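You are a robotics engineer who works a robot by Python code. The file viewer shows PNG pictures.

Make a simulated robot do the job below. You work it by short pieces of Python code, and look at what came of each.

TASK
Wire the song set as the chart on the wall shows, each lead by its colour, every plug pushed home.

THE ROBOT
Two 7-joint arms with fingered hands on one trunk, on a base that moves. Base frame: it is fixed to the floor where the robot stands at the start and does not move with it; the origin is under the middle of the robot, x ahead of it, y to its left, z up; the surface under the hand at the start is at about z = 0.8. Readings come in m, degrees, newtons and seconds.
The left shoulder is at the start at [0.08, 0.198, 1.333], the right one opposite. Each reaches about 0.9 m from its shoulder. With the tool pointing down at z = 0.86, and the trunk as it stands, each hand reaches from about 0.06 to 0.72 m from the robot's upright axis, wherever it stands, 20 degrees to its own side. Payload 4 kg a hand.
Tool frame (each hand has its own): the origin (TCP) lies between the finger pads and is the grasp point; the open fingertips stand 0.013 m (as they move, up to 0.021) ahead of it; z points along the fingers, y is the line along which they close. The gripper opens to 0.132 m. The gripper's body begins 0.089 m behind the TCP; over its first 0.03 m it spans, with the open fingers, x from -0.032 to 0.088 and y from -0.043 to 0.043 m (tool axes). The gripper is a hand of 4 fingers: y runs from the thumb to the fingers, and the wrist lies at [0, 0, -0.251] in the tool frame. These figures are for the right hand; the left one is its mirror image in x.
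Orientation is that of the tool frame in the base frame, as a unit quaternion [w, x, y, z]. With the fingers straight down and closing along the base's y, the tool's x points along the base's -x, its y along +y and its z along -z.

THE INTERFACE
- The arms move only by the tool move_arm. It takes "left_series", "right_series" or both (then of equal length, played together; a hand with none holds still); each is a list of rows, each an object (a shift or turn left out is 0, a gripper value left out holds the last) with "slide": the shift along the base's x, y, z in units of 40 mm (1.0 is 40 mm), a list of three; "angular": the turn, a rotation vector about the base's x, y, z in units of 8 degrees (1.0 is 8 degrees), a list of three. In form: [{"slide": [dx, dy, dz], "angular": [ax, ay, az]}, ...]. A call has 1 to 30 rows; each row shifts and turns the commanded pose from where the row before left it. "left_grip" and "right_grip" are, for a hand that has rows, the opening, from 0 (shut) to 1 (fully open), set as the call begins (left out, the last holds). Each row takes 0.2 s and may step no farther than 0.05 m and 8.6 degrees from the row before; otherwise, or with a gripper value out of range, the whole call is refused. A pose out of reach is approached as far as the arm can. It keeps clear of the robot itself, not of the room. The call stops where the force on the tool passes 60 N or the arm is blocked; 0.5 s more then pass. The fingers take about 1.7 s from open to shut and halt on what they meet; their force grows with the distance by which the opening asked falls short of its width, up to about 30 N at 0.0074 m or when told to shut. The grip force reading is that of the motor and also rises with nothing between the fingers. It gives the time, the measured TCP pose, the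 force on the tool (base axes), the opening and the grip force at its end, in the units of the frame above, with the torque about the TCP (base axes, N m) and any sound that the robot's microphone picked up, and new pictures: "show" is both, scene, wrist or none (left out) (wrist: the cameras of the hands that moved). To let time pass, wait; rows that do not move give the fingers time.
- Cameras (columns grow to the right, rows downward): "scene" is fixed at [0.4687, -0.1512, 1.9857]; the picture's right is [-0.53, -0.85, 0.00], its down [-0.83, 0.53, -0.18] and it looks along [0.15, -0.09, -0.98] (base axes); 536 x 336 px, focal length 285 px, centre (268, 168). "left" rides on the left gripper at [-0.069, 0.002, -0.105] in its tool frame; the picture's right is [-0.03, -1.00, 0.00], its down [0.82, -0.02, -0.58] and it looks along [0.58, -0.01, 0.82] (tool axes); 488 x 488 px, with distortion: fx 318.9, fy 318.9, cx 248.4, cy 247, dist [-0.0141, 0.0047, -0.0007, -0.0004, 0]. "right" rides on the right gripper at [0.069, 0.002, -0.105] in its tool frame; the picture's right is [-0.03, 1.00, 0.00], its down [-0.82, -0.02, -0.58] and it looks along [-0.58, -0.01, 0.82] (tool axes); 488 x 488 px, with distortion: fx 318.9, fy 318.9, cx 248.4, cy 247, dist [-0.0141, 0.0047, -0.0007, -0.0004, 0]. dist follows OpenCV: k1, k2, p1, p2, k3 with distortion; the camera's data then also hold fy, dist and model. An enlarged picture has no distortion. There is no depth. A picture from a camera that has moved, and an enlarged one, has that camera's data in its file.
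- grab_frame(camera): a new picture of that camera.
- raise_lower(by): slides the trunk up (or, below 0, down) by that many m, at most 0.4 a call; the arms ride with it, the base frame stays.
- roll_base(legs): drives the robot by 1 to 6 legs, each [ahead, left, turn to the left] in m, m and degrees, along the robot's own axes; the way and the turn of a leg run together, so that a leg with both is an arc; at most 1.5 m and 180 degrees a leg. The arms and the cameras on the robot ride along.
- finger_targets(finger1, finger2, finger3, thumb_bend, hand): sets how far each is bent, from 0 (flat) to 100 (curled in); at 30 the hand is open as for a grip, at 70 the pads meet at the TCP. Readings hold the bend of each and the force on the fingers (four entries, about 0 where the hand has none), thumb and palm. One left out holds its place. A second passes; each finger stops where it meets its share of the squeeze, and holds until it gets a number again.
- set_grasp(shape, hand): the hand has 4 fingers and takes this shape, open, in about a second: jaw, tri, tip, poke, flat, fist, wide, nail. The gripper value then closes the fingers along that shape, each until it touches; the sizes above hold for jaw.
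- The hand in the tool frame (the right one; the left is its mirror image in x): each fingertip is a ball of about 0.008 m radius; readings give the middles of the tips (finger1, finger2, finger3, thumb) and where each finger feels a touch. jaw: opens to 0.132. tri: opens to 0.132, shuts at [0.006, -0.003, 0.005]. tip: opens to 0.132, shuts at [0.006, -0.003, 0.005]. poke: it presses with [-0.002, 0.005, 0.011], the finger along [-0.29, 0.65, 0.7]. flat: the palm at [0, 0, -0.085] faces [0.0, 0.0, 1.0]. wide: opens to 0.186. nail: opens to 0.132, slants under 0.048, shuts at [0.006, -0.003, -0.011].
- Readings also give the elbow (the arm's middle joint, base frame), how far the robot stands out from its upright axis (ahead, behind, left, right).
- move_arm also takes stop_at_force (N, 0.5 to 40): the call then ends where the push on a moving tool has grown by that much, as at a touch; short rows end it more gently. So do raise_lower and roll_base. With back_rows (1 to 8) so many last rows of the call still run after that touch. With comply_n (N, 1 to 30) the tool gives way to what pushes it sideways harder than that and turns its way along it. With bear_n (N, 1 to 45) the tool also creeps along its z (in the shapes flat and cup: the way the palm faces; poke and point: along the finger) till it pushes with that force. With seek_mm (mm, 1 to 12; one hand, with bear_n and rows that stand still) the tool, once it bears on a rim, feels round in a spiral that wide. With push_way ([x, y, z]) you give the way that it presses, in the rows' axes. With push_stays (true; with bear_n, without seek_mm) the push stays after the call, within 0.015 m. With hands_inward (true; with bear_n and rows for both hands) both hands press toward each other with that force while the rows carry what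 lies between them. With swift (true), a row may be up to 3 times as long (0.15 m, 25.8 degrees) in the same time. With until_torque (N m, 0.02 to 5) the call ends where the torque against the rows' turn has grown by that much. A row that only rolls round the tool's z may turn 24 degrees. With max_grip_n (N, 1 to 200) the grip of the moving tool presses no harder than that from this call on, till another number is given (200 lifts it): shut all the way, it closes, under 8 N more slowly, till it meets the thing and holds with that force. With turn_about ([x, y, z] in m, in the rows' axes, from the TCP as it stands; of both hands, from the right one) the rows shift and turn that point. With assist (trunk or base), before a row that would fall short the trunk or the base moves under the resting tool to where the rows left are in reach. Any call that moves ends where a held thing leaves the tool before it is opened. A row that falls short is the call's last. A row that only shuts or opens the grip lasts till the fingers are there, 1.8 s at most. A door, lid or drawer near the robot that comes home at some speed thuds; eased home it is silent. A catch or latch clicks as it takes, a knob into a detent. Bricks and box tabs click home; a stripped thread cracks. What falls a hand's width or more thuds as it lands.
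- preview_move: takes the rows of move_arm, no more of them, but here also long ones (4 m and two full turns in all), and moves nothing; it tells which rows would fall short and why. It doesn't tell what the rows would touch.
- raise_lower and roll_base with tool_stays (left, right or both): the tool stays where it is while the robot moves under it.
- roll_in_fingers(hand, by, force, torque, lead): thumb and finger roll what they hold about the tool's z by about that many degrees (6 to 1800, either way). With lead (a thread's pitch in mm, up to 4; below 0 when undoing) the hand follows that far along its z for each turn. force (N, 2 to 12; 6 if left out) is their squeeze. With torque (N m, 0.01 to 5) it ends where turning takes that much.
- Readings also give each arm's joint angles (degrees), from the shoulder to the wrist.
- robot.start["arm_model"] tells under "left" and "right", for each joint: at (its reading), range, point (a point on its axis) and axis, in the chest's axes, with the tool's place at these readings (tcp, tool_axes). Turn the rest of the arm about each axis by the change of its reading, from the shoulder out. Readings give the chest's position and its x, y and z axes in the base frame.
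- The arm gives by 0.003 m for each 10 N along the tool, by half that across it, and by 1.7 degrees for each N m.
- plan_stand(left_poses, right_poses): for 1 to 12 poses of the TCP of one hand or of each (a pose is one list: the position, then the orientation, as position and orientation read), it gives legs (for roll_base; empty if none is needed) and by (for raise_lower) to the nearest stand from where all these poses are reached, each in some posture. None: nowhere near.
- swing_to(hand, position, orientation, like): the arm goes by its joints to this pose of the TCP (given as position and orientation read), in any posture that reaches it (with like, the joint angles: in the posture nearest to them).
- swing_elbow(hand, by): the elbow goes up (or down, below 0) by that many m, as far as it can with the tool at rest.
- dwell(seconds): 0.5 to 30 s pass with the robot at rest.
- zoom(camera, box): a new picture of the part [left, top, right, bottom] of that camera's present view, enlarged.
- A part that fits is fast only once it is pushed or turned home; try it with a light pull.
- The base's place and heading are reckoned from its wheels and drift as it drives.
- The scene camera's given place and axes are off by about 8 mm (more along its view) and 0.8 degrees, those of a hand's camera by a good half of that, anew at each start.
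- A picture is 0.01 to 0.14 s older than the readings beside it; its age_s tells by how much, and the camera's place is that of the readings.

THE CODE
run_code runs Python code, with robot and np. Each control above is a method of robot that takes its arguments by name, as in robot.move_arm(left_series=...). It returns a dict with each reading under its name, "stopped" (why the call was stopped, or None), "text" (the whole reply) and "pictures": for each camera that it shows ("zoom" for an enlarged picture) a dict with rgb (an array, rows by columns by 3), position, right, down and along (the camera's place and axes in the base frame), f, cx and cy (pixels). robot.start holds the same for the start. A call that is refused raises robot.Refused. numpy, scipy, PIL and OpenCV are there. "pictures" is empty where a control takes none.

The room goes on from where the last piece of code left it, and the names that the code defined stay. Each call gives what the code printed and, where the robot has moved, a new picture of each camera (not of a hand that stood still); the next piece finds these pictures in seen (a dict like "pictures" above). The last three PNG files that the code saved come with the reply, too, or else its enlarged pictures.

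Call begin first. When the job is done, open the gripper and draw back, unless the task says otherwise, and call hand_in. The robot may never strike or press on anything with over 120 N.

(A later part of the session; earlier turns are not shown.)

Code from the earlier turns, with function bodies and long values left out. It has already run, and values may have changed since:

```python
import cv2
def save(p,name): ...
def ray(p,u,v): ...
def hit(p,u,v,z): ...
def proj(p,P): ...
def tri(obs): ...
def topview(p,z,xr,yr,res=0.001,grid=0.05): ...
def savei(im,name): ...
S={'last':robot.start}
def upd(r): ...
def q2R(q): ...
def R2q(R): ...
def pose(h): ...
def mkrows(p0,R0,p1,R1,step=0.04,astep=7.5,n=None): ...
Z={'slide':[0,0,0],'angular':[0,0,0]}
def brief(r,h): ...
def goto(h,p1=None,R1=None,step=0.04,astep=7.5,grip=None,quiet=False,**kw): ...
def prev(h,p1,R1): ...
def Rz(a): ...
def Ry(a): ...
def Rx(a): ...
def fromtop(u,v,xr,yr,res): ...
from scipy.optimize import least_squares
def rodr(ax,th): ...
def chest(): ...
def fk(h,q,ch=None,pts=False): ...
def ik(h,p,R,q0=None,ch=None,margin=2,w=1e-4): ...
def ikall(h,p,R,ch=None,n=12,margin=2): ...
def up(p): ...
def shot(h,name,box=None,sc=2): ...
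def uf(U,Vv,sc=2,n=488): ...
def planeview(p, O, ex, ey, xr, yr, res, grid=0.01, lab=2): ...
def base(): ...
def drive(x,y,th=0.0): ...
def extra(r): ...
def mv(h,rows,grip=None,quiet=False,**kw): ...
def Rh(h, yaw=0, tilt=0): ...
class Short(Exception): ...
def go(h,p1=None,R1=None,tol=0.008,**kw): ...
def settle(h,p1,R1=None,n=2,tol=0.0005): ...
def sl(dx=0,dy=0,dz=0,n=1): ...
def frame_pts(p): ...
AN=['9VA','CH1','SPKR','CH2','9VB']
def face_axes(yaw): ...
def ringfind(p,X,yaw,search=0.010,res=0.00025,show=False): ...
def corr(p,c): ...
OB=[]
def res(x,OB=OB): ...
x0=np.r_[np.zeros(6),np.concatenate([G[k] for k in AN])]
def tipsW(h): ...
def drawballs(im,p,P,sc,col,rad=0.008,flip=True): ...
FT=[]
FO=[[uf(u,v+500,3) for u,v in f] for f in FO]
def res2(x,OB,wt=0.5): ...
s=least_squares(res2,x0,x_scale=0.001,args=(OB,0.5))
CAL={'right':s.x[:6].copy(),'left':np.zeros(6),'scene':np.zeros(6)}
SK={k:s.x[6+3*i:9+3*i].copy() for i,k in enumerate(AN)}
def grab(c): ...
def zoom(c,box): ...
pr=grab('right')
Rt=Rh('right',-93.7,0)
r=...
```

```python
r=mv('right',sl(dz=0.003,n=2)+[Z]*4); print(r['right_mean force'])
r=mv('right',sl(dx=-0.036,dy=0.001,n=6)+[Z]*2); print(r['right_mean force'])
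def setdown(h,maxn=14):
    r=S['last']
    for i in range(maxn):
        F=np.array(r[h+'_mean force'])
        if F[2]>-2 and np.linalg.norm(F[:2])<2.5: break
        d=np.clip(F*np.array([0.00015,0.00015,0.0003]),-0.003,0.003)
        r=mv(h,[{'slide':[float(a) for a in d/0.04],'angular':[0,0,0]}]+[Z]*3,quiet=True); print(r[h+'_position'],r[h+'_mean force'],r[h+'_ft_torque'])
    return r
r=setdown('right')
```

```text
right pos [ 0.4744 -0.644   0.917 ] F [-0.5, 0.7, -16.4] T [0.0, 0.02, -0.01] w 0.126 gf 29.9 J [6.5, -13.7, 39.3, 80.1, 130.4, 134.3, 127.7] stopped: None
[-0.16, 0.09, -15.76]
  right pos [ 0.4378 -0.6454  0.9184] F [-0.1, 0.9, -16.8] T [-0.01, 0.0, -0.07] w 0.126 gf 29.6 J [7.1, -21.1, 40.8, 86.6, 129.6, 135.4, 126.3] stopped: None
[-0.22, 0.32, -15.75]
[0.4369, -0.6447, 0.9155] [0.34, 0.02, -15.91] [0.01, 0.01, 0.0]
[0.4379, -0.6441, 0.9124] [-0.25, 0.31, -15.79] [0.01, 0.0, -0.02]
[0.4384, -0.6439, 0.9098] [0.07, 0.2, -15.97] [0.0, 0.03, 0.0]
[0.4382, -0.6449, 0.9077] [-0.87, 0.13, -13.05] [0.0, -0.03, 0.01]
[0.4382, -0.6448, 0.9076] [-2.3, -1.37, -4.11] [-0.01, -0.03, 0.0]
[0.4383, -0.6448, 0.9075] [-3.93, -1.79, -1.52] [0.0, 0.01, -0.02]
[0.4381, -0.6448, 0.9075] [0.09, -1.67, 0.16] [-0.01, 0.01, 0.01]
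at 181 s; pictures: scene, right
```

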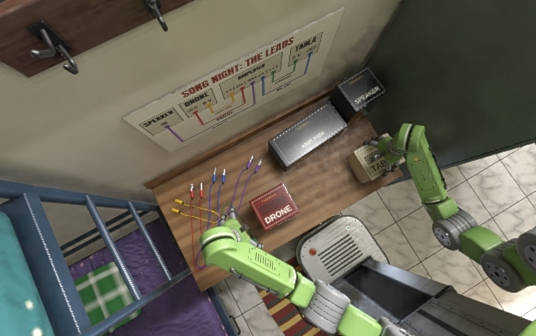

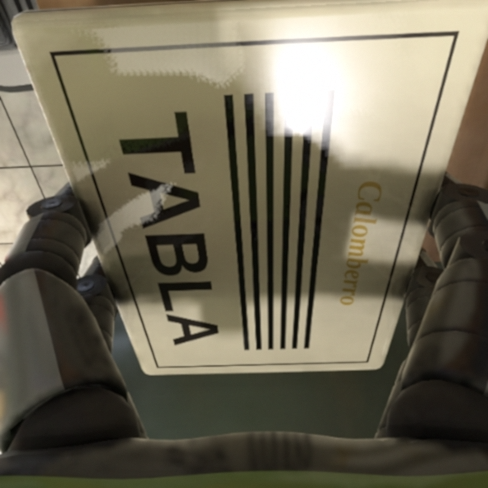

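```python
r=mv('right',[Z]*4,grip=0.152/0.186); print(r['right_finger forces'])
go('right',[0.45,-0.645,1.02],Rt,tol=0.02,step=0.02)
r=upd(robot.set_grasp(shape='jaw',hand='right'))
go('right',[0.47,-0.62,1.04],Rh('right',0,0),tol=0.02)
go('left',[0.50,0.02,1.02],Rh('left',0,0),tol=0.02)
pl=shot('left','a.png')
savei(topview(pl,0.806,(0.38,0.82),(-0.2,0.25),0.0005,0),'b.png')
```

```text
right pos [ 0.4363 -0.6437  0.9085] F [-0.5, -0.1, 0.0] T [0.03, -0.01, 0.02] w 0.1535 gf 0.1 J [7.3, -20.3, 38.5, 86.5, 131.5, 132.7, 128.0] stopped: None
[0.0, 0.0, 0.1, 0.0, 0.0, 0.0]
  right pos [ 0.4514 -0.645   1.013 ] F [0.6, 0.9, -0.5] T [0.02, 0.0, -0.01] w 0.1535 gf 0.0 J [6.8, -25.6, 61.5, 79.6, 114.1, 154.6, 111.6] stopped: None
   err mm [ 1.4  0.  -7. ] deg 0.49
  right pos [ 0.4703 -0.6197  1.0399] F [0.4, -0.2, 0.4] T [0.01, 0.0, 0.01] w 0.1314 gf 0.0 J [2.4, -33.0, 86.2, 56.8, 124.1, 142.4, 31.8] stopped: None
   err mm [ 0.3  0.3 -0.1] deg 0.28
  left pos [0.4992 0.0202 1.0163] F [-0.2, 0.5, 0.0] T [0.01, -0.01, 0.02] w 0.1318 gf 0.0 J [30.0, 1.7, 49.4, 61.0, 121.1, 146.2, 1.1] stopped: None
   err mm [-0.8  0.2 -3.7] deg 0.16
at 194 s; pictures: scene, right, left, a.png, b.png
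```

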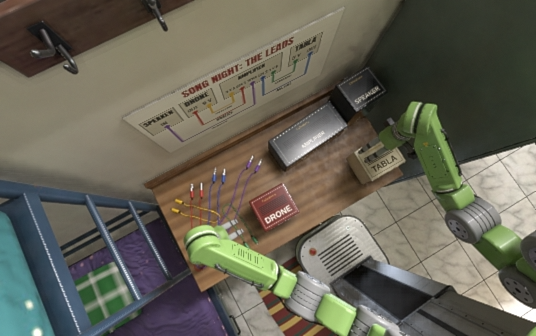

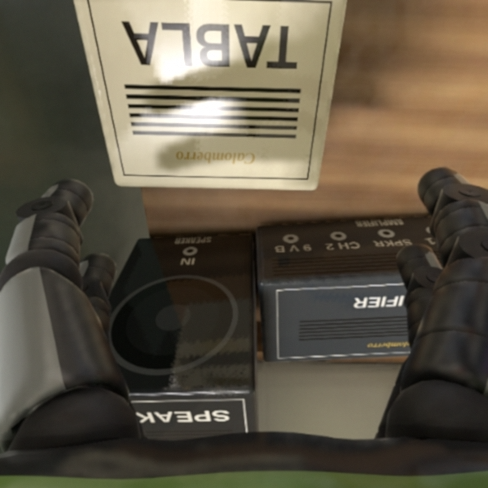

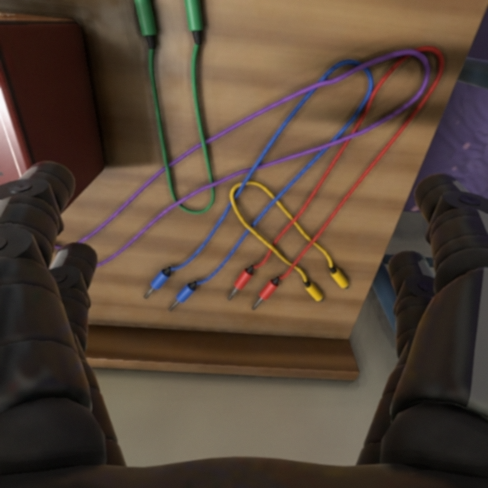

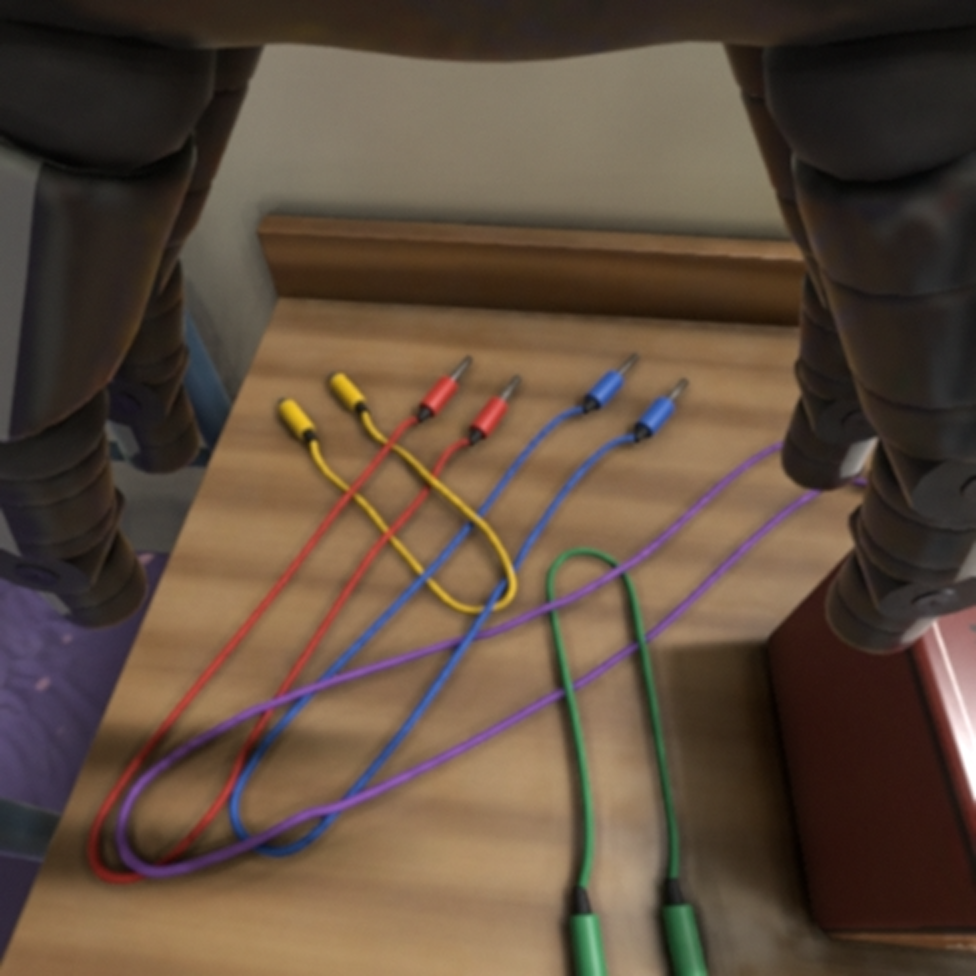

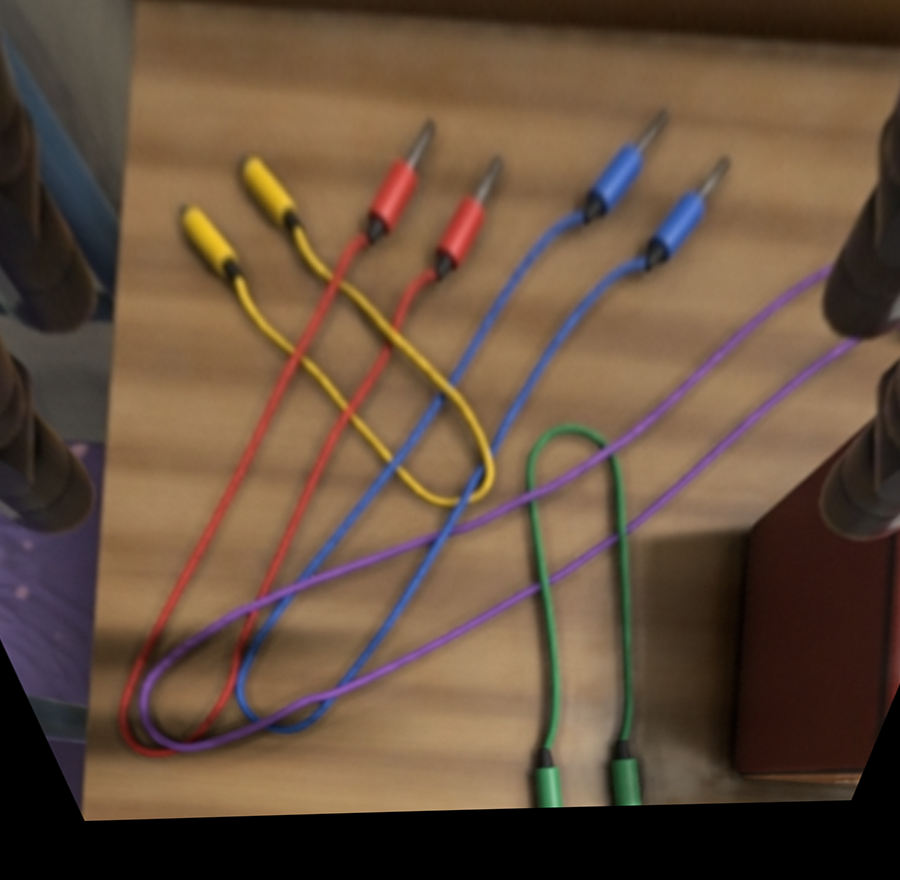

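```python
go('right',[0.48,-0.67,1.05],Rh('right',0,0),tol=0.02,quiet=True)
go('left',[0.49,-0.36,1.02],Rh('left',0,5),tol=0.02)
WL=[]
views=[([0.48,-0.40,0.99],0,10,0),([0.47,-0.42,0.97],20,5,0),([0.47,-0.38,0.98],-30,5,0),([0.46,-0.42,0.94],0,25,0),([0.50,-0.42,0.96],0,0,12),([0.50,-0.42,0.97],0,0,-15),([0.50,-0.42,0.90],0,0,0)]
for p,yw,tl,rl in views:
    go('left',p,Rx(rl)*Rh('left',yw,tl),tol=0.02,quiet=True); upd(robot.dwell(seconds=0.5)); WL.append(grab('left'))
FTL=[]
for g in (1.0,0.12):
    r=mv('left',[Z]*6,grip=g,quiet=True); T=[]
    for i in range(2): upd(robot.dwell(seconds=0.5)); T.append(tipsW('left'))
    T=np.mean(T,0); p=grab('left'); FTL.append((p,T,pose('left')))
OBL=[]
for i,w in enumerate(WL):
    for k in AN:
        uv,mx,P,im=ringfind(w,SK[k],2.0,search=0.012)
        if mx>0.85: OBL.append((i,k,uv))
        print(i,k,round(mx,2),np.round((P-SK[k])*1000,1),end=' | ')
    print()
def resL(x,OB):
    c=x[:6]; out=[]
    for i,k,uv in OB:
        X=x[6+3*AN.index(k):9+3*AN.index(k)]
        out+=list(proj(corr(WL[i],c),X)[0]-uv)
    return np.r_[out,c[:3]/0.008*0.3,c[3:]/0.005*0.3]
s=least_squares(resL,x0,x_scale=0.001,args=(OBL,)); cL=s.x[:6].copy()
print(np.sqrt(np.mean(s.fun**2)),np.degrees(s.x[:3]),s.x[3:6]*1000); print(s.x[6:].reshape(-1,3).round(4))
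for (p,T,_),n in zip(FTL,('a.png','b.png')):
    im=cv2.resize(up(p),None,fx=3,fy=3,interpolation=cv2.INTER_CUBIC)
    drawballs(im,corr(p,cL),T,3,(0,255,0)); savei(im[500:1100],n)
    print(np.round(((487-proj(corr(p,cL),T))+.5)*3-.5-[0,500]))
```

```text
left pos [ 0.49   -0.3606  1.0191] F [1.1, -0.3, -0.2] T [-0.02, -0.02, 0.02] w 0.1318 gf 0.0 J [-22.6, -9.0, 47.1, 80.2, 116.0, 150.1, 49.6] stopped: None
   err mm [ 0.  -0.6 -0.9] deg 0.23
0 9VA 0.97 [ 0.1 -1.7 -0.1] | 0 CH1 0.96 [ 0.1 -1.8 -0.7] | 0 SPKR 0.95 [ 0.1 -1.4 -1. ] | 0 CH2 0.96 [ 0.  -1.  -1.3] | 0 9VB 0.82 [-0.   0.2 -1.9] | 
1 9VA 0.97 [ 0.1 -2.7 -0.6] | 1 CH1 0.96 [ 0.1 -2.1 -1. ] | 1 SPKR 0.95 [ 0.1 -1.5 -1.4] | 1 CH2 0.96 [ 0.  -0.8 -1.5] | 1 9VB 0.47 [ 0.  -0.8  3.9] | 
2 9VA 0.97 [ 0.  -1.4 -2.1] | 2 CH1 0.94 [ 0.1 -2.2 -3.1] | 2 SPKR 0.94 [ 0.1 -2.3 -3.5] | 2 CH2 0.93 [ 0.1 -2.4 -4. ] | 2 9VB 0.93 [ 0.1 -2.3 -4.4] | 
3 9VA 0.98 [ 0.1 -3.3  1.8] | 3 CH1 0.96 [ 0.1 -3.   1.6] | 3 SPKR 0.96 [ 0.1 -2.4  1.3] | 3 CH2 0.96 [ 0.1 -1.8  0.8] | 3 9VB 0.97 [ 0.  -1.1  0.4] | 
4 9VA 0.97 [ 0.1 -2.3 -0. ] | 4 CH1 0.94 [ 0.1 -1.9 -0.7] | 4 SPKR 0.95 [ 0.1 -1.5 -0.8] | 4 CH2 0.43 [-0.   0.4 -0.8] | 4 9VB 0.41 [-0.   1.4 13.5] | 
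5 9VA 0.97 [ 0.1 -2.9 -0.3] | 5 CH1 0.94 [ 0.1 -2.8 -1.3] | 5 SPKR 0.95 [ 0.1 -2.5 -1.6] | 5 CH2 0.94 [ 0.1 -2.1 -1.9] | 5 9VB 0.94 [ 0.1 -1.6 -2.1] | 
6 9VA 0.97 [ 0.1 -2.4 -3.1] | 6 CH1 0.94 [ 0.1 -2.8 -3.4] | 6 SPKR 0.94 [ 0.1 -3.2 -3.5] | 6 CH2 0.94 [ 0.1 -3.4 -3.8] | 6 9VB 0.37 [  0.4 -12.8  -0.7] | 
0.6069166493770877 [ 0.14651316 -0.82615865  0.39226882] [ 5.96539883  2.20669049 -5.76242025]
[[ 0.5941 -0.357   0.8398]
 [ 0.5956 -0.4126  0.8392]
 [ 0.5969 -0.4688  0.8388]
 [ 0.5971 -0.5246  0.8395]
 [ 0.5984 -0.5805  0.8393]]
[[1295.  389.]
 [1209.  174.]
 [ 261.  160.]
 [ 188.  372.]]
[[851. 377.]
 [837. 173.]
 [641. 166.]
 [617. 372.]]
at 218 s; pictures: scene, right, left, a.png, b.png
```

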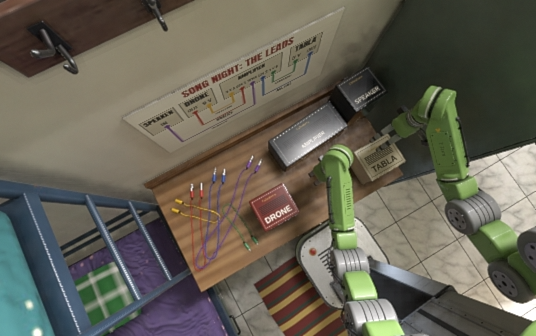

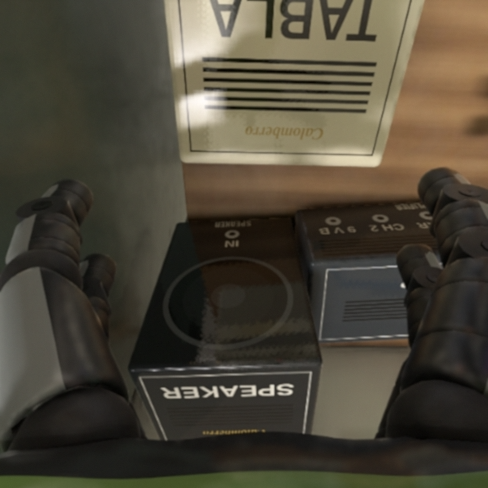

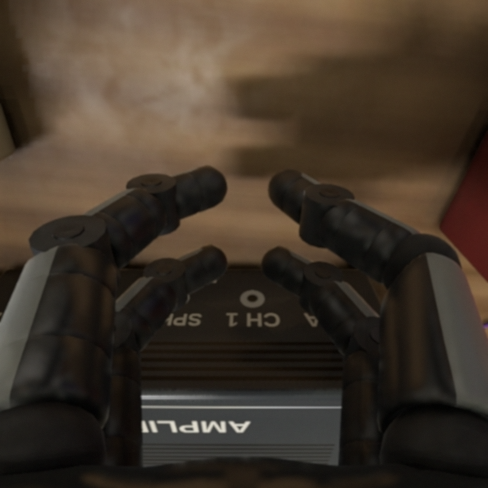

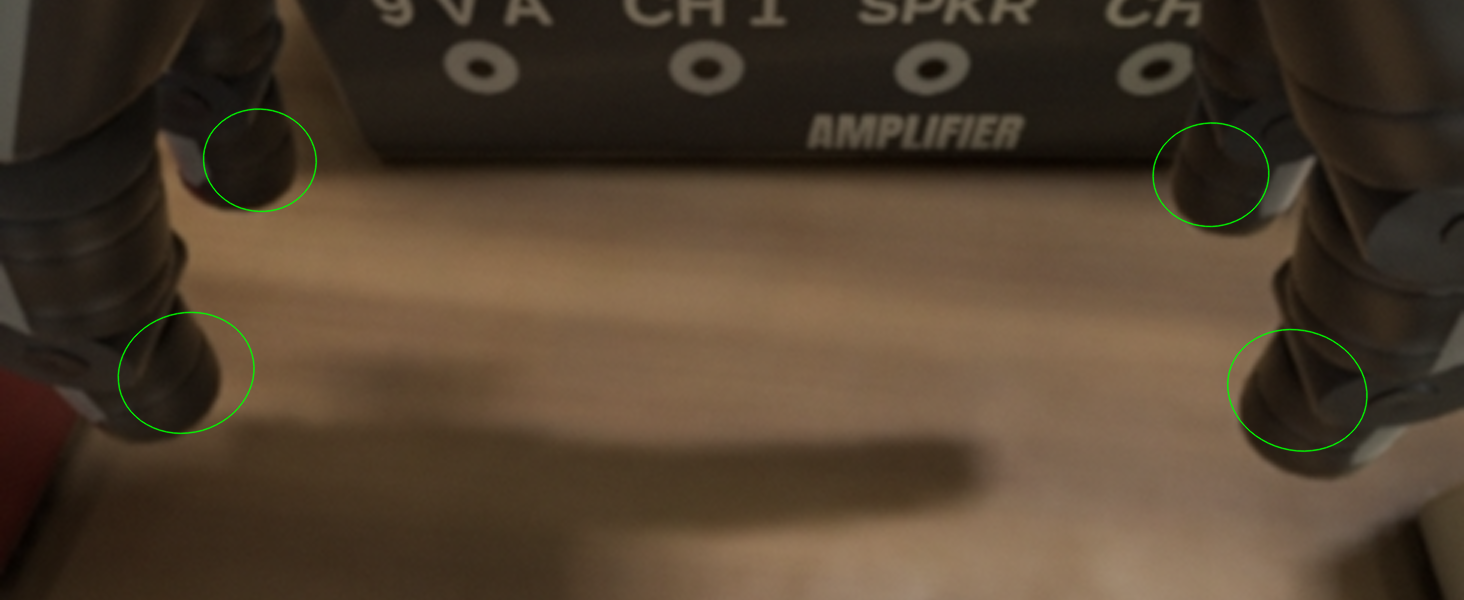

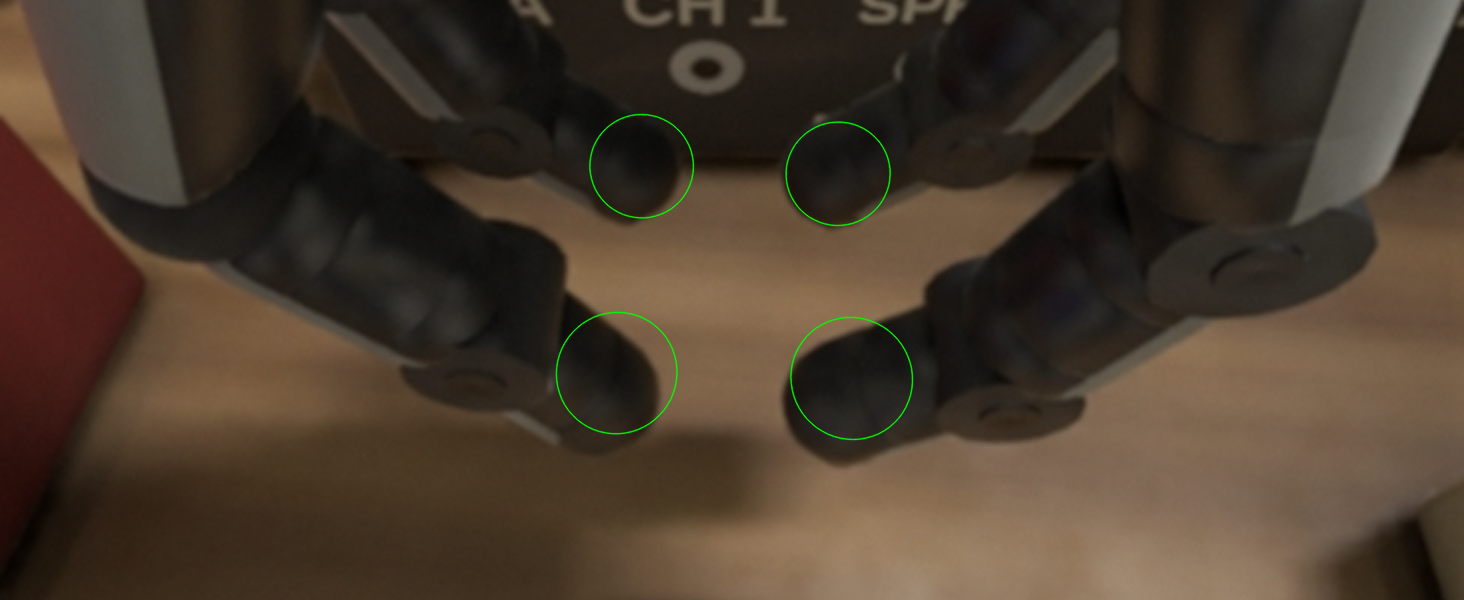

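```python
FOL=[[(1310,416),(1229,184),(240,159),(151,380)],[(843,404),(833,177),(628,172),(598,394)]]
FOL=[[uf(u,v+500,3) for u,v in f] for f in FOL]
def resL2(x,wt=0.5):
    out=list(resL(x,OBL))
    for (p,T,_),f in zip(FTL,FOL): out+=list(wt*(proj(corr(p,x[:6]),T)-np.array(f)).ravel())
    return np.array(out)
s=least_squares(resL2,x0,x_scale=0.001); CAL['left']=s.x[:6].copy()
n=2*len(OBL); print(np.sqrt(np.mean(s.fun[:n]**2)),np.degrees(s.x[:3]),s.x[3:6]*1000); print(s.x[6:].reshape(-1,3).round(4)); print(resL2(s.x,1)[-16:].round(1))
SKL={k:s.x[6+3*i:9+3*i].copy() for i,k in enumerate(AN)}
go('left',[0.49,-0.40,1.0],Rh('left',0,0),tol=0.02,quiet=True,grip=0.3)
go('left',[0.49,-0.15,1.0],Rh('left',-80,0),tol=0.02,quiet=True)
prev('left',[0.47,-0.03,0.98],Rh('left',-179,0))
go('left',[0.47,-0.03,0.98],Rh('left',-179,0),tol=0.02)
pl=shot('left','a.png')
```

```text
0.779003904940627 [ 0.69975319 -0.32840841  0.01955719] [ 3.40347117  4.93139274 -0.46395598]
[[ 0.5933 -0.3581  0.84  ]
 [ 0.5946 -0.4126  0.8402]
 [ 0.5961 -0.4673  0.8402]
 [ 0.5964 -0.5214  0.8411]
 [ 0.5977 -0.576   0.8411]]
[ 0.2  0.9  2.4 -0.3  0.7 -1.6 -1.9 -1.9 -0.4  2.2 -0.3 -1.5 -0.9 -0.1
 -0.8  1.5]
every row is in reach
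left fingertips at the last pose, as now bent (base frame): [[0.489, -0.001, 0.975], [0.453, -0.002, 0.975], [0.454, -0.058, 0.975], [0.49, -0.056, 0.975]]
  left pos [ 0.4698 -0.029   0.9814] F [-0.5, 0.8, 0.8] T [-0.06, 0.04, 0.02] w 0.0392 gf 0.1 J [26.2, -21.5, 79.4, 42.5, 136.3, 124.9, -159.0] stopped: None
   err mm [-0.2  1.   1.4] deg 0.19
at 226 s; pictures: scene, left, a.png
```

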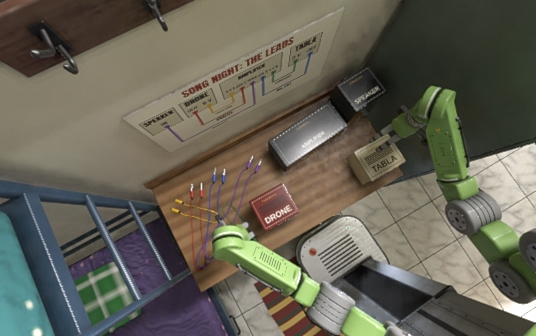

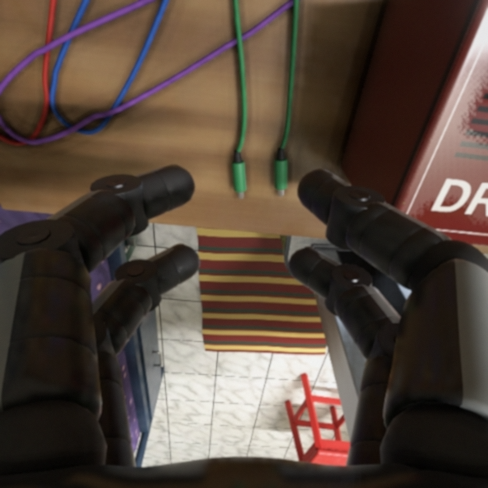

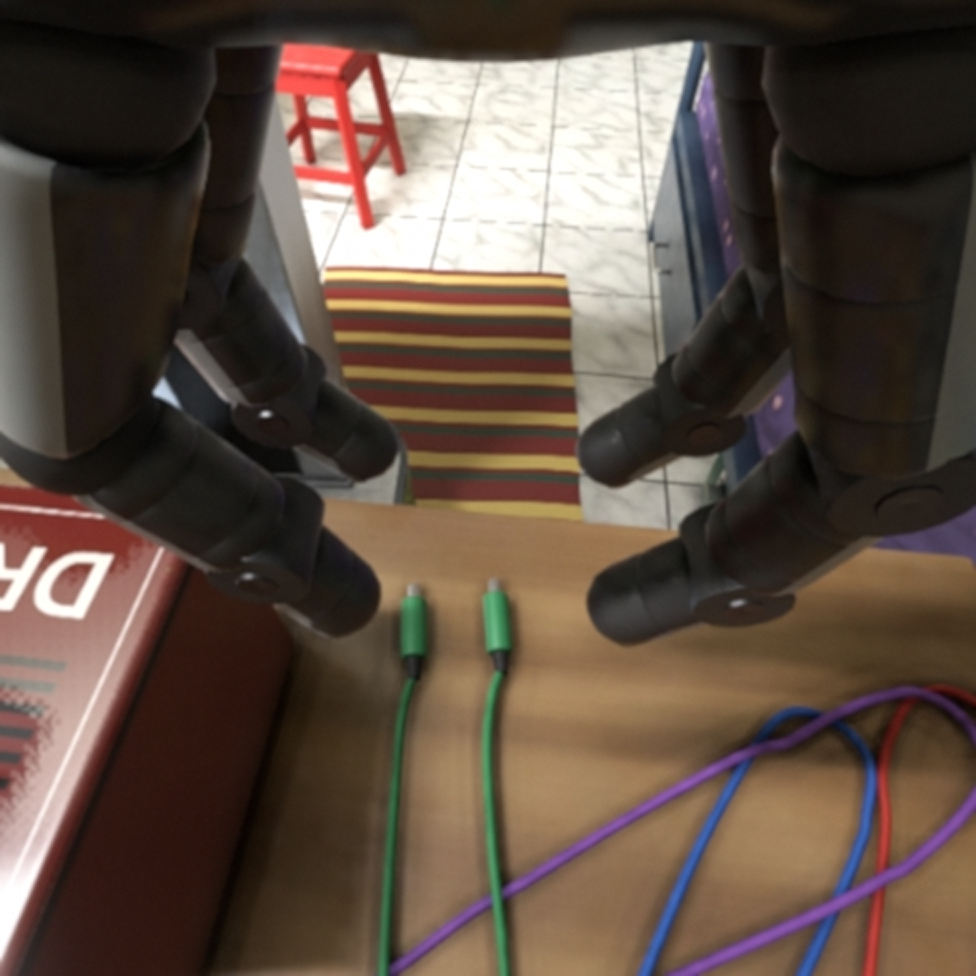

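```python
pL,RL=pose('left')
def toolpt(p,h,uv,xt):
    pT,RT=pose(h); o,d=ray(p,*uv); o=RT.inv().apply(o-pT); d=RT.inv().apply(d); return o+d*(xt-o[0])/d[0]
for n,uv,xt in [('f tip',(607,452),0.018),('f DIP',(705,437),0.009),('r tip',(628,603),-0.018),('r DIP',(745,603),-0.027),('r PIP',(910,503),-0.027),('th tip',(340,598),-0.018),('th DIP',(255,585),-0.027)]:
    print(n,np.round(toolpt(pl,'left',uf(*uv),xt),4))
print(S['last']['left_fingertips'])
z=zoom('left',[205,125,315,235])
savei(topview(z,0.811,(0.39,0.48),(-0.10,0.0),0.00012,0.01),'a.png')
```

```text
f tip [0.018  0.0236 0.0027]
f DIP [ 0.009   0.0381 -0.0143]
r tip [-0.018   0.0237  0.0006]
r DIP [-0.027   0.0357 -0.0204]
r PIP [-0.027   0.0445 -0.0478]
th tip [-0.018  -0.0289  0.0011]
th DIP [-0.027  -0.0357 -0.023 ]
[[-0.0175, 0.0284, 0.0051], [0.0184, 0.0273, 0.0048], [0.0181, -0.0279, 0.0048], [-0.0182, -0.0262, 0.0046]]
at 226 s; pictures: a.png
```

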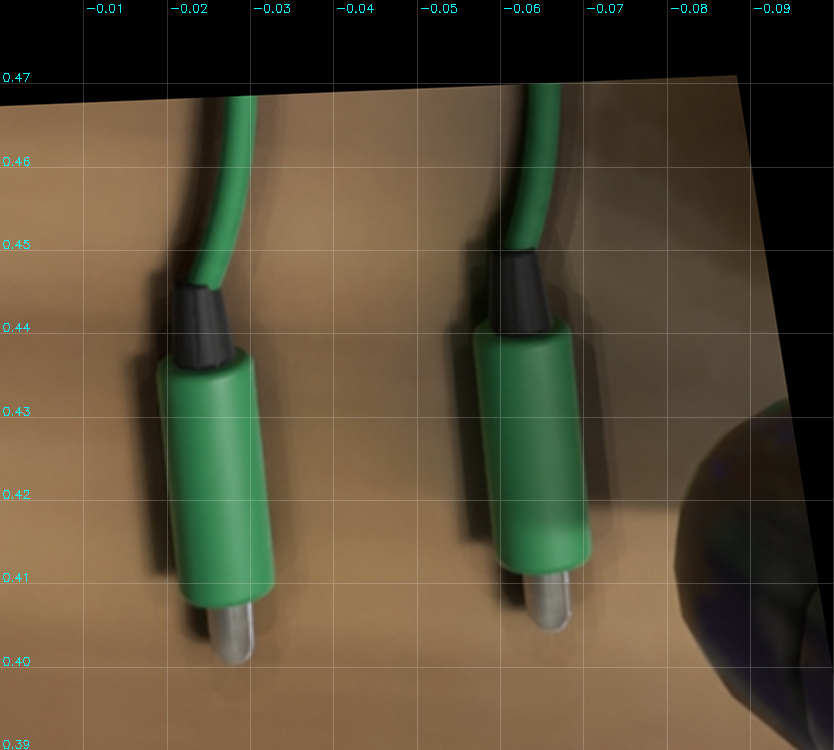

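```python
def cmask(im,col):
    hsv=cv2.cvtColor(im,cv2.COLOR_RGB2HSV); H,Sa,Va=[hsv[...,i].astype(int) for i in range(3)]
    if col=='green': m=(H>45)&(H<90)&(Sa>50)&(Va>25)
    if col=='blue': m=(H>100)&(H<122)&(Sa>70)&(Va>35)
    if col=='purple': m=(H>122)&(H<155)&(Sa>60)&(Va>35)
    if col=='red': m=((H<6)|(H>170))&(Sa>100)&(Va>45)
    if col=='yellow': m=(H>=18)&(H<32)&(Sa>165)&(Va>70)
    return m.astype(np.uint8)
def zoomat(c,P,half=0.04,p=None):
    if p is None: p=grab(c)
    uv=proj(p,P)[0]; D=(np.array(P)-p['position'])@p['along']; hp=max(half/D*p['f'],20)
    n=p['rgb'].shape; 
    box=[max(0,uv[0]-hp),max(0,uv[1]-hp),min(n[1],uv[0]+hp),min(n[0],uv[1]+hp)]
    return zoom(c,box)
def findplug(p,col,c0,head0,zax,H=0.04,res=0.0002,name='a.png',h=None):
    d=Rz(head0).apply([1,0,0]); l=Rz(head0).apply([0,1,0]); O=np.array([c0[0],c0[1],zax])
    im=planeview(p,O,-l,d,(-H,H),(-H,H),res,grid=0)
    m=cmask(im,col); m=cv2.morphologyEx(m,cv2.MORPH_CLOSE,cv2.getStructuringElement(cv2.MORPH_ELLIPSE,(13,13)))
    k=int(0.0075/res)|1; m=cv2.morphologyEx(m,cv2.MORPH_OPEN,cv2.getStructuringElement(cv2.MORPH_ELLIPSE,(k,k)))
    n,lab,st,ce=cv2.connectedComponentsWithStats(m)
    if n<2: savei(im,name); raise Exception('no plug')
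    j=1+np.argmin(np.linalg.norm(ce[1:]-H/res,axis=1))
    yy,xx=np.nonzero(lab==j); Q=np.stack([-H+xx*res,H-yy*res],1)
    c=Q.mean(0); w,v=np.linalg.eigh(np.cov(Q.T)); a=v[:,1]*np.sign(v[1,1])
    for it in range(3):
        t=(Q-c)@a; s_=(Q-c)@np.array([a[1],-a[0]]); L=t.max()-t.min(); mid=(t.max()+t.min())/2
        ts=np.linspace(mid-0.3*L,mid+0.3*L,12); ss=[(s_[abs(t-u)<0.0004].max()+s_[abs(t-u)<0.0004].min())/2 for u in ts]; wd=np.median([np.ptp(s_[abs(t-u)<0.0004]) for u in ts])
        pf=np.polyfit(ts,ss,1); nrm=np.array([a[1],-a[0]]); c=c+a*mid+nrm*np.polyval(pf,mid); a=a+nrm*pf[0]; a/=np.linalg.norm(a)
    C=O+c[0]*(-l)+c[1]*d; A=a[0]*(-l)+a[1]*d; hd=np.degrees(np.arctan2(A[1],A[0])); hd=head0+(hd-head0+180)%360-180
    px=lambda q:(int(round((q[0]+H)/res)),int(round((H-q[1])/res)))
    cs,_=cv2.findContours((lab==j).astype(np.uint8),cv2.RETR_EXTERNAL,cv2.CHAIN_APPROX_NONE); cv2.drawContours(im,cs,-1,(255,255,255),1)
    cv2.line(im,px(c-a*0.03),px(c+a*0.035),(255,0,255),1); cv2.circle(im,px(c),3,(255,0,255),-1)
    savei(cv2.resize(im,None,fx=1.6,fy=1.6),name)
    print('plug centre',np.round(C,4),'heading',round(hd,1),'len',round(L*1000,1),'width',round(wd*1000,1))
    return C,hd
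ZT=0.804
C,hd=findplug(z,'green',[0.423,-0.026],-175,ZT+0.006)
def tcpfor(C,hd,back=0.003): return C-Rz(hd).apply([0.018+back,0,0])
T=tcpfor(C,hd)
go('left',[T[0],T[1],0.86],Rh('left',hd),grip=0.024/0.132)
upd(robot.dwell(seconds=0.5))
z=zoomat('left',C); C2,hd2=findplug(z,'green',C,hd,ZT+0.006,name='b.png')
```

```text
plug centre [ 0.4211 -0.0262  0.81  ] heading -174.4 len 29.0 width 11.0
  left pos [ 0.4433 -0.0267  0.8598] F [-1.0, 0.0, 1.3] T [0.03, -0.02, -0.02] w 0.0235 gf 0.0 J [28.3, -19.2, 60.6, 44.5, 147.3, 103.9, -145.6] stopped: None
   err mm [ 1.3 -2.5 -0.2] deg 0.24
plug centre [ 0.4195 -0.026   0.81  ] heading -173.9 len 29.2 width 10.8
at 227 s; pictures: scene, left, a.png, b.png
```

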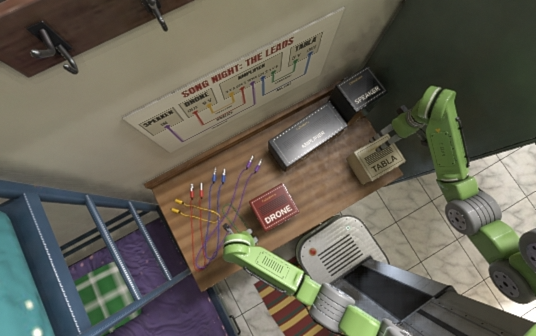

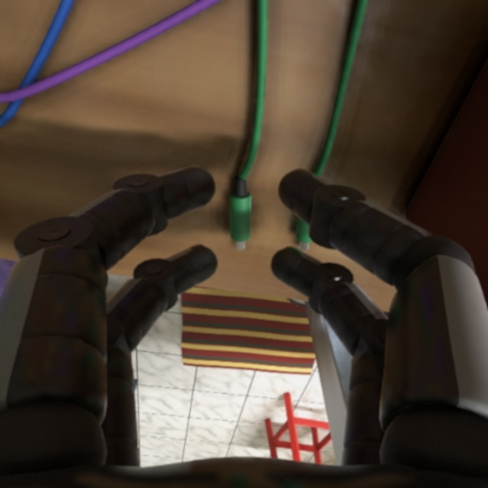

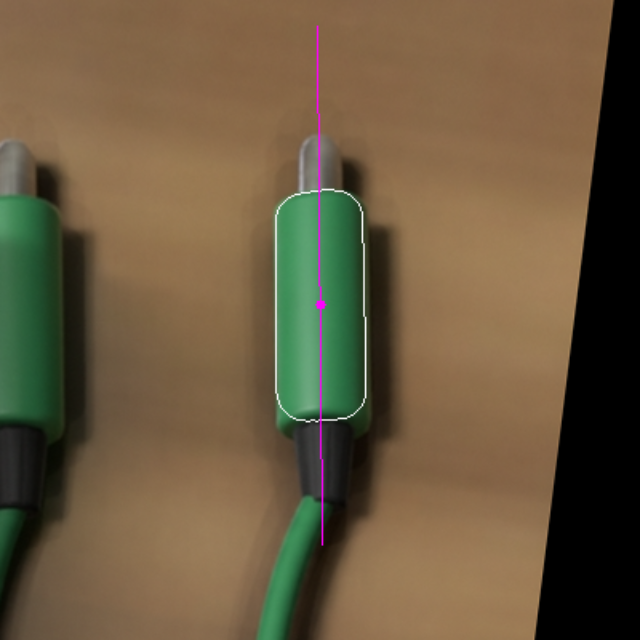

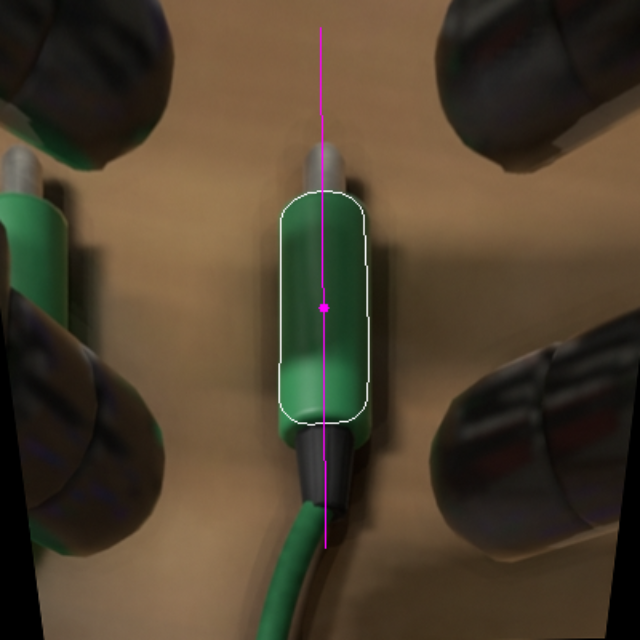

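```python
T=tcpfor(C2,hd2,0.005); Rg=Rh('left',hd2)
settle('left',np.array([T[0],T[1],0.828]),Rg,n=3)
r=mv('left',sl(dz=-0.016,n=8),stop_at_force=3)
r=mv('left',[Z]*3); print(r['left_mean force'],r['left_finger forces'],r['left_fingertips'])
pl=shot('left','a.png',[150,130,350,330])
```

```text
settled [ 0.4425 -0.0234  0.8274] err [ 0.2  0.1 -0.6] 0.46
   !! stopped in row 8 (left hand): the force on the tool changed by as much as was asked; the commanded pose now lies on the row's line, as far along as the tool got
  left pos [ 0.4419 -0.0225  0.8142] F [-0.1, -0.5, 0.8] T [0.0, 0.01, -0.03] w 0.0248 gf 0.1 J [28.9, -14.6, 52.8, 42.5, 150.7, 97.0, -142.4] stopped: stopped in row 8 (left hand): the force on the tool changed by as much as was asked; the commanded pose now lies on the row's line, as far along as the tool got
  left pos [ 0.4418 -0.0226  0.8143] F [-0.2, -1.1, 0.0] T [0.01, -0.01, 0.04] w 0.0248 gf 0.0 J [28.9, -14.6, 52.8, 42.5, 150.7, 97.0, -142.4] stopped: None
[-0.08, -0.32, 0.05] [0.0, 0.0, 0.0, 0.0, 0.0, 0.0] [[-0.0177, 0.02, 0.0054], [0.0185, 0.0201, 0.0047], [0.0179, -0.0201, 0.0044], [-0.0187, -0.02, 0.0048]]
at 232 s; pictures: scene, left, a.png
```

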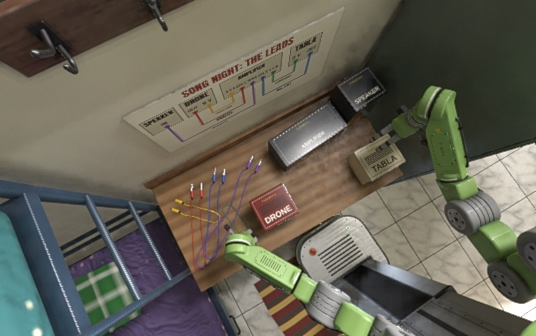

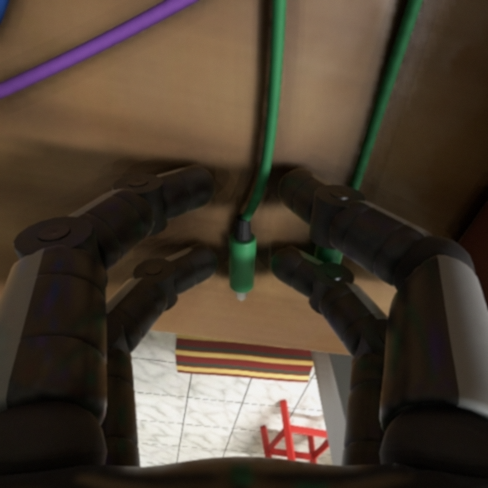

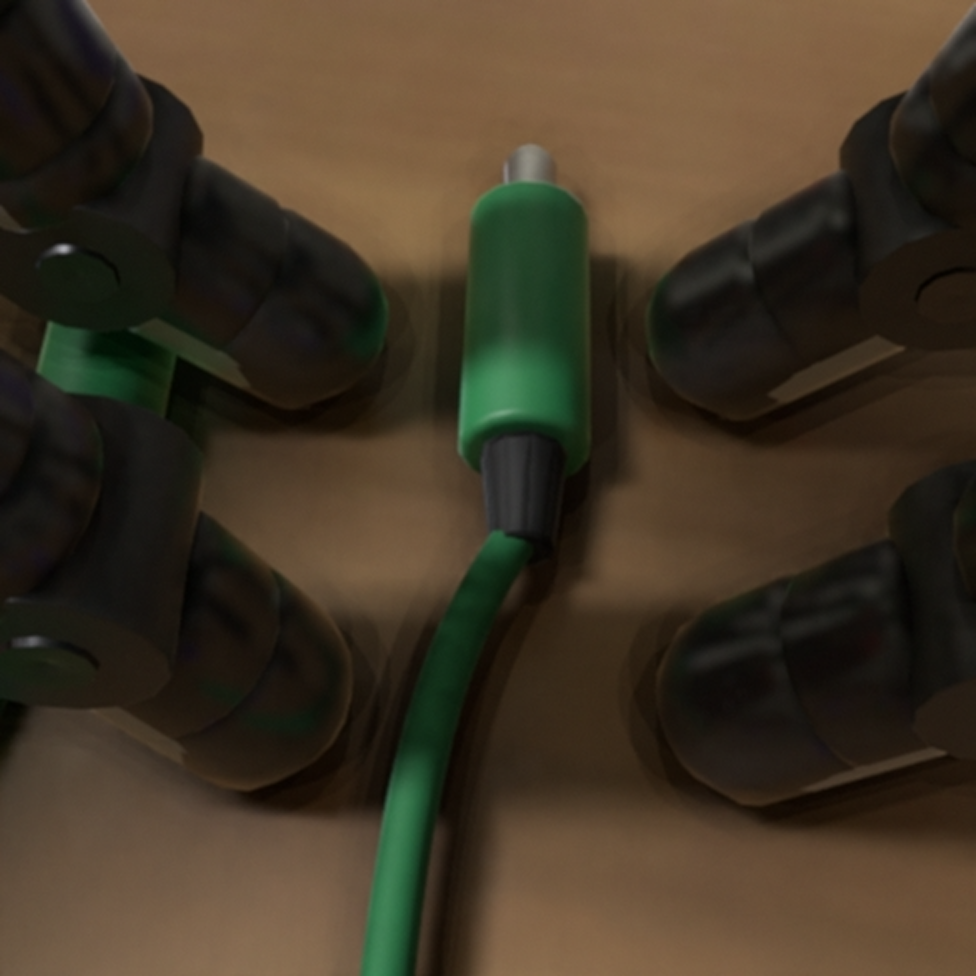

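```python
r=mv('left',[Z]*6,grip=0); print(r['left_mean force'],r['left_finger forces'],r['left_fingertips'])
pl=shot('left','a.png',[150,130,350,330])
r=mv('left',sl(dz=0.03,n=4)+[Z]*2); print(r['left_mean force'],r['left_finger forces'],r['left_fingertips'])
pl=shot('left','b.png',[150,130,350,330])
```

```text
left pos [ 0.4419 -0.0237  0.817 ] F [0.0, -0.1, 3.7] T [0.03, 0.12, 0.01] w 0.0 gf 4.8 J [28.8, -14.4, 52.9, 42.4, 150.5, 97.3, -142.3] stopped: None
[-0.43, -0.11, 2.2] [0.0, 5.1, 5.2, 0.0, 0.0, 0.0] [[-0.0181, 0.009, 0.0053], [0.0177, 0.0099, 0.0051], [0.0175, -0.0103, 0.0045], [-0.0185, -0.0069, 0.0064]]
  left pos [ 0.4417 -0.023   0.8446] F [-1.2, -0.2, -0.2] T [0.02, -0.01, -0.03] w 0.0 gf 4.9 J [28.9, -17.7, 58.0, 44.8, 148.1, 102.8, -145.0] stopped: None
[-0.22, 0.07, 0.23] [0.0, 3.6, 3.5, 0.0, 0.0, 0.0] [[-0.0175, 0.0077, 0.0055], [0.0177, 0.0099, 0.0051], [0.0175, -0.0103, 0.0045], [-0.0185, -0.0069, 0.0064]]
at 238 s; pictures: scene, left, a.png, b.png
```

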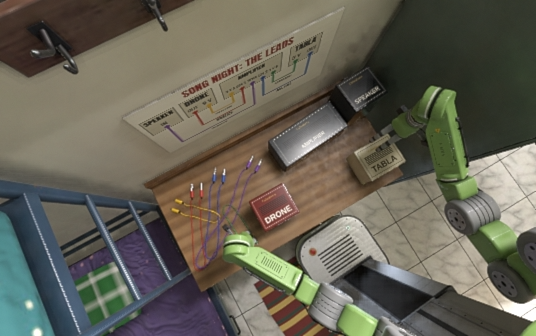

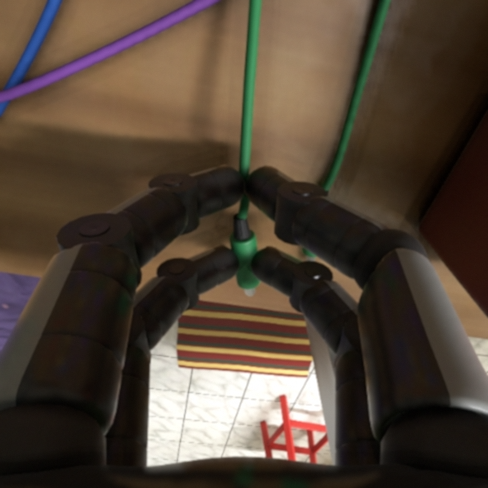

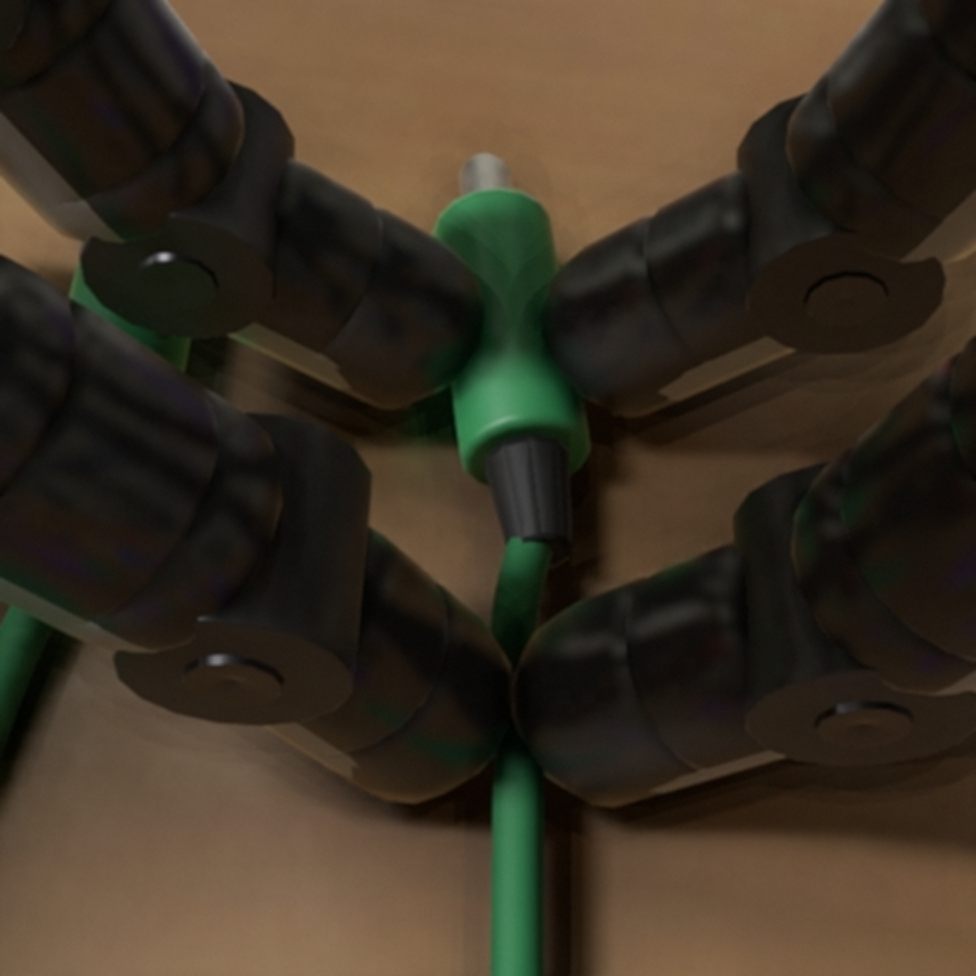

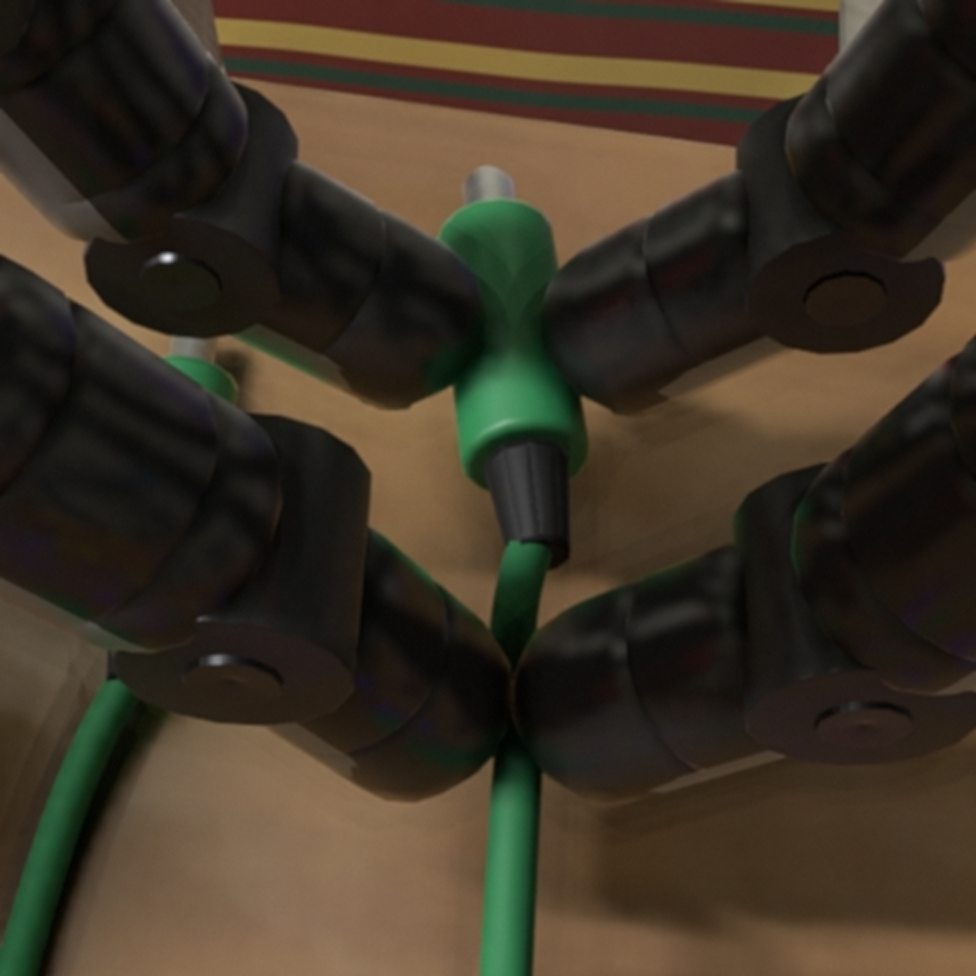

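```python
p,R=pose('left')
go('left',[p[0]+0.002,p[1]+0.015,0.826],R,step=0.01)
r=mv('left',sl(dz=-0.012,n=6),stop_at_force=2)
r=mv('left',[Z]*3,grip=0.024/0.132)
r=mv('left',sl(dz=0.015,n=2)+[Z]*2)
p,R=pose('left')
z=zoomat('left',p+R.apply([0.018,0,0.024])); C2,hd2=findplug(z,'green',p+R.apply([0.022,0,0]),hd2,0.8065,name='b.png')
```

```text
left pos [ 0.4438 -0.0085  0.8269] F [-0.2, 0.4, 0.4] T [0.0, -0.01, -0.01] w 0.0 gf 5.1 J [30.7, -13.3, 53.6, 41.8, 149.9, 99.0, -145.0] stopped: None
   err mm [ 0.1 -0.5  0.9] deg 0.16
   !! stopped in row 6 (left hand): the force on the tool changed by as much as was asked; the commanded pose now lies on the row's line, as far along as the tool got
  left pos [ 0.4437 -0.0084  0.817 ] F [0.3, 0.3, 1.0] T [0.0, 0.04, -0.02] w 0.0 gf 5.1 J [30.6, -12.3, 52.0, 41.2, 150.6, 97.2, -144.1] stopped: stopped in row 6 (left hand): the force on the tool changed by as much as was asked; the commanded pose now lies on the row's line, as far along as the tool got
  left pos [ 0.4435 -0.0084  0.8169] F [-0.3, 0.6, -0.6] T [0.0, -0.07, -0.03] w 0.0249 gf 0.0 J [30.6, -12.3, 51.9, 41.2, 150.6, 97.2, -144.1] stopped: None
  left pos [ 0.4441 -0.0085  0.8306] F [0.2, -0.6, -0.6] T [0.02, 0.0, -0.01] w 0.0249 gf 0.0 J [30.6, -13.9, 54.4, 42.4, 149.4, 99.9, -145.3] stopped: None
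plug centre [ 0.4191 -0.0129  0.8065] heading -166.5 len 30.2 width 11.2
at 243 s; pictures: scene, left, b.png
```

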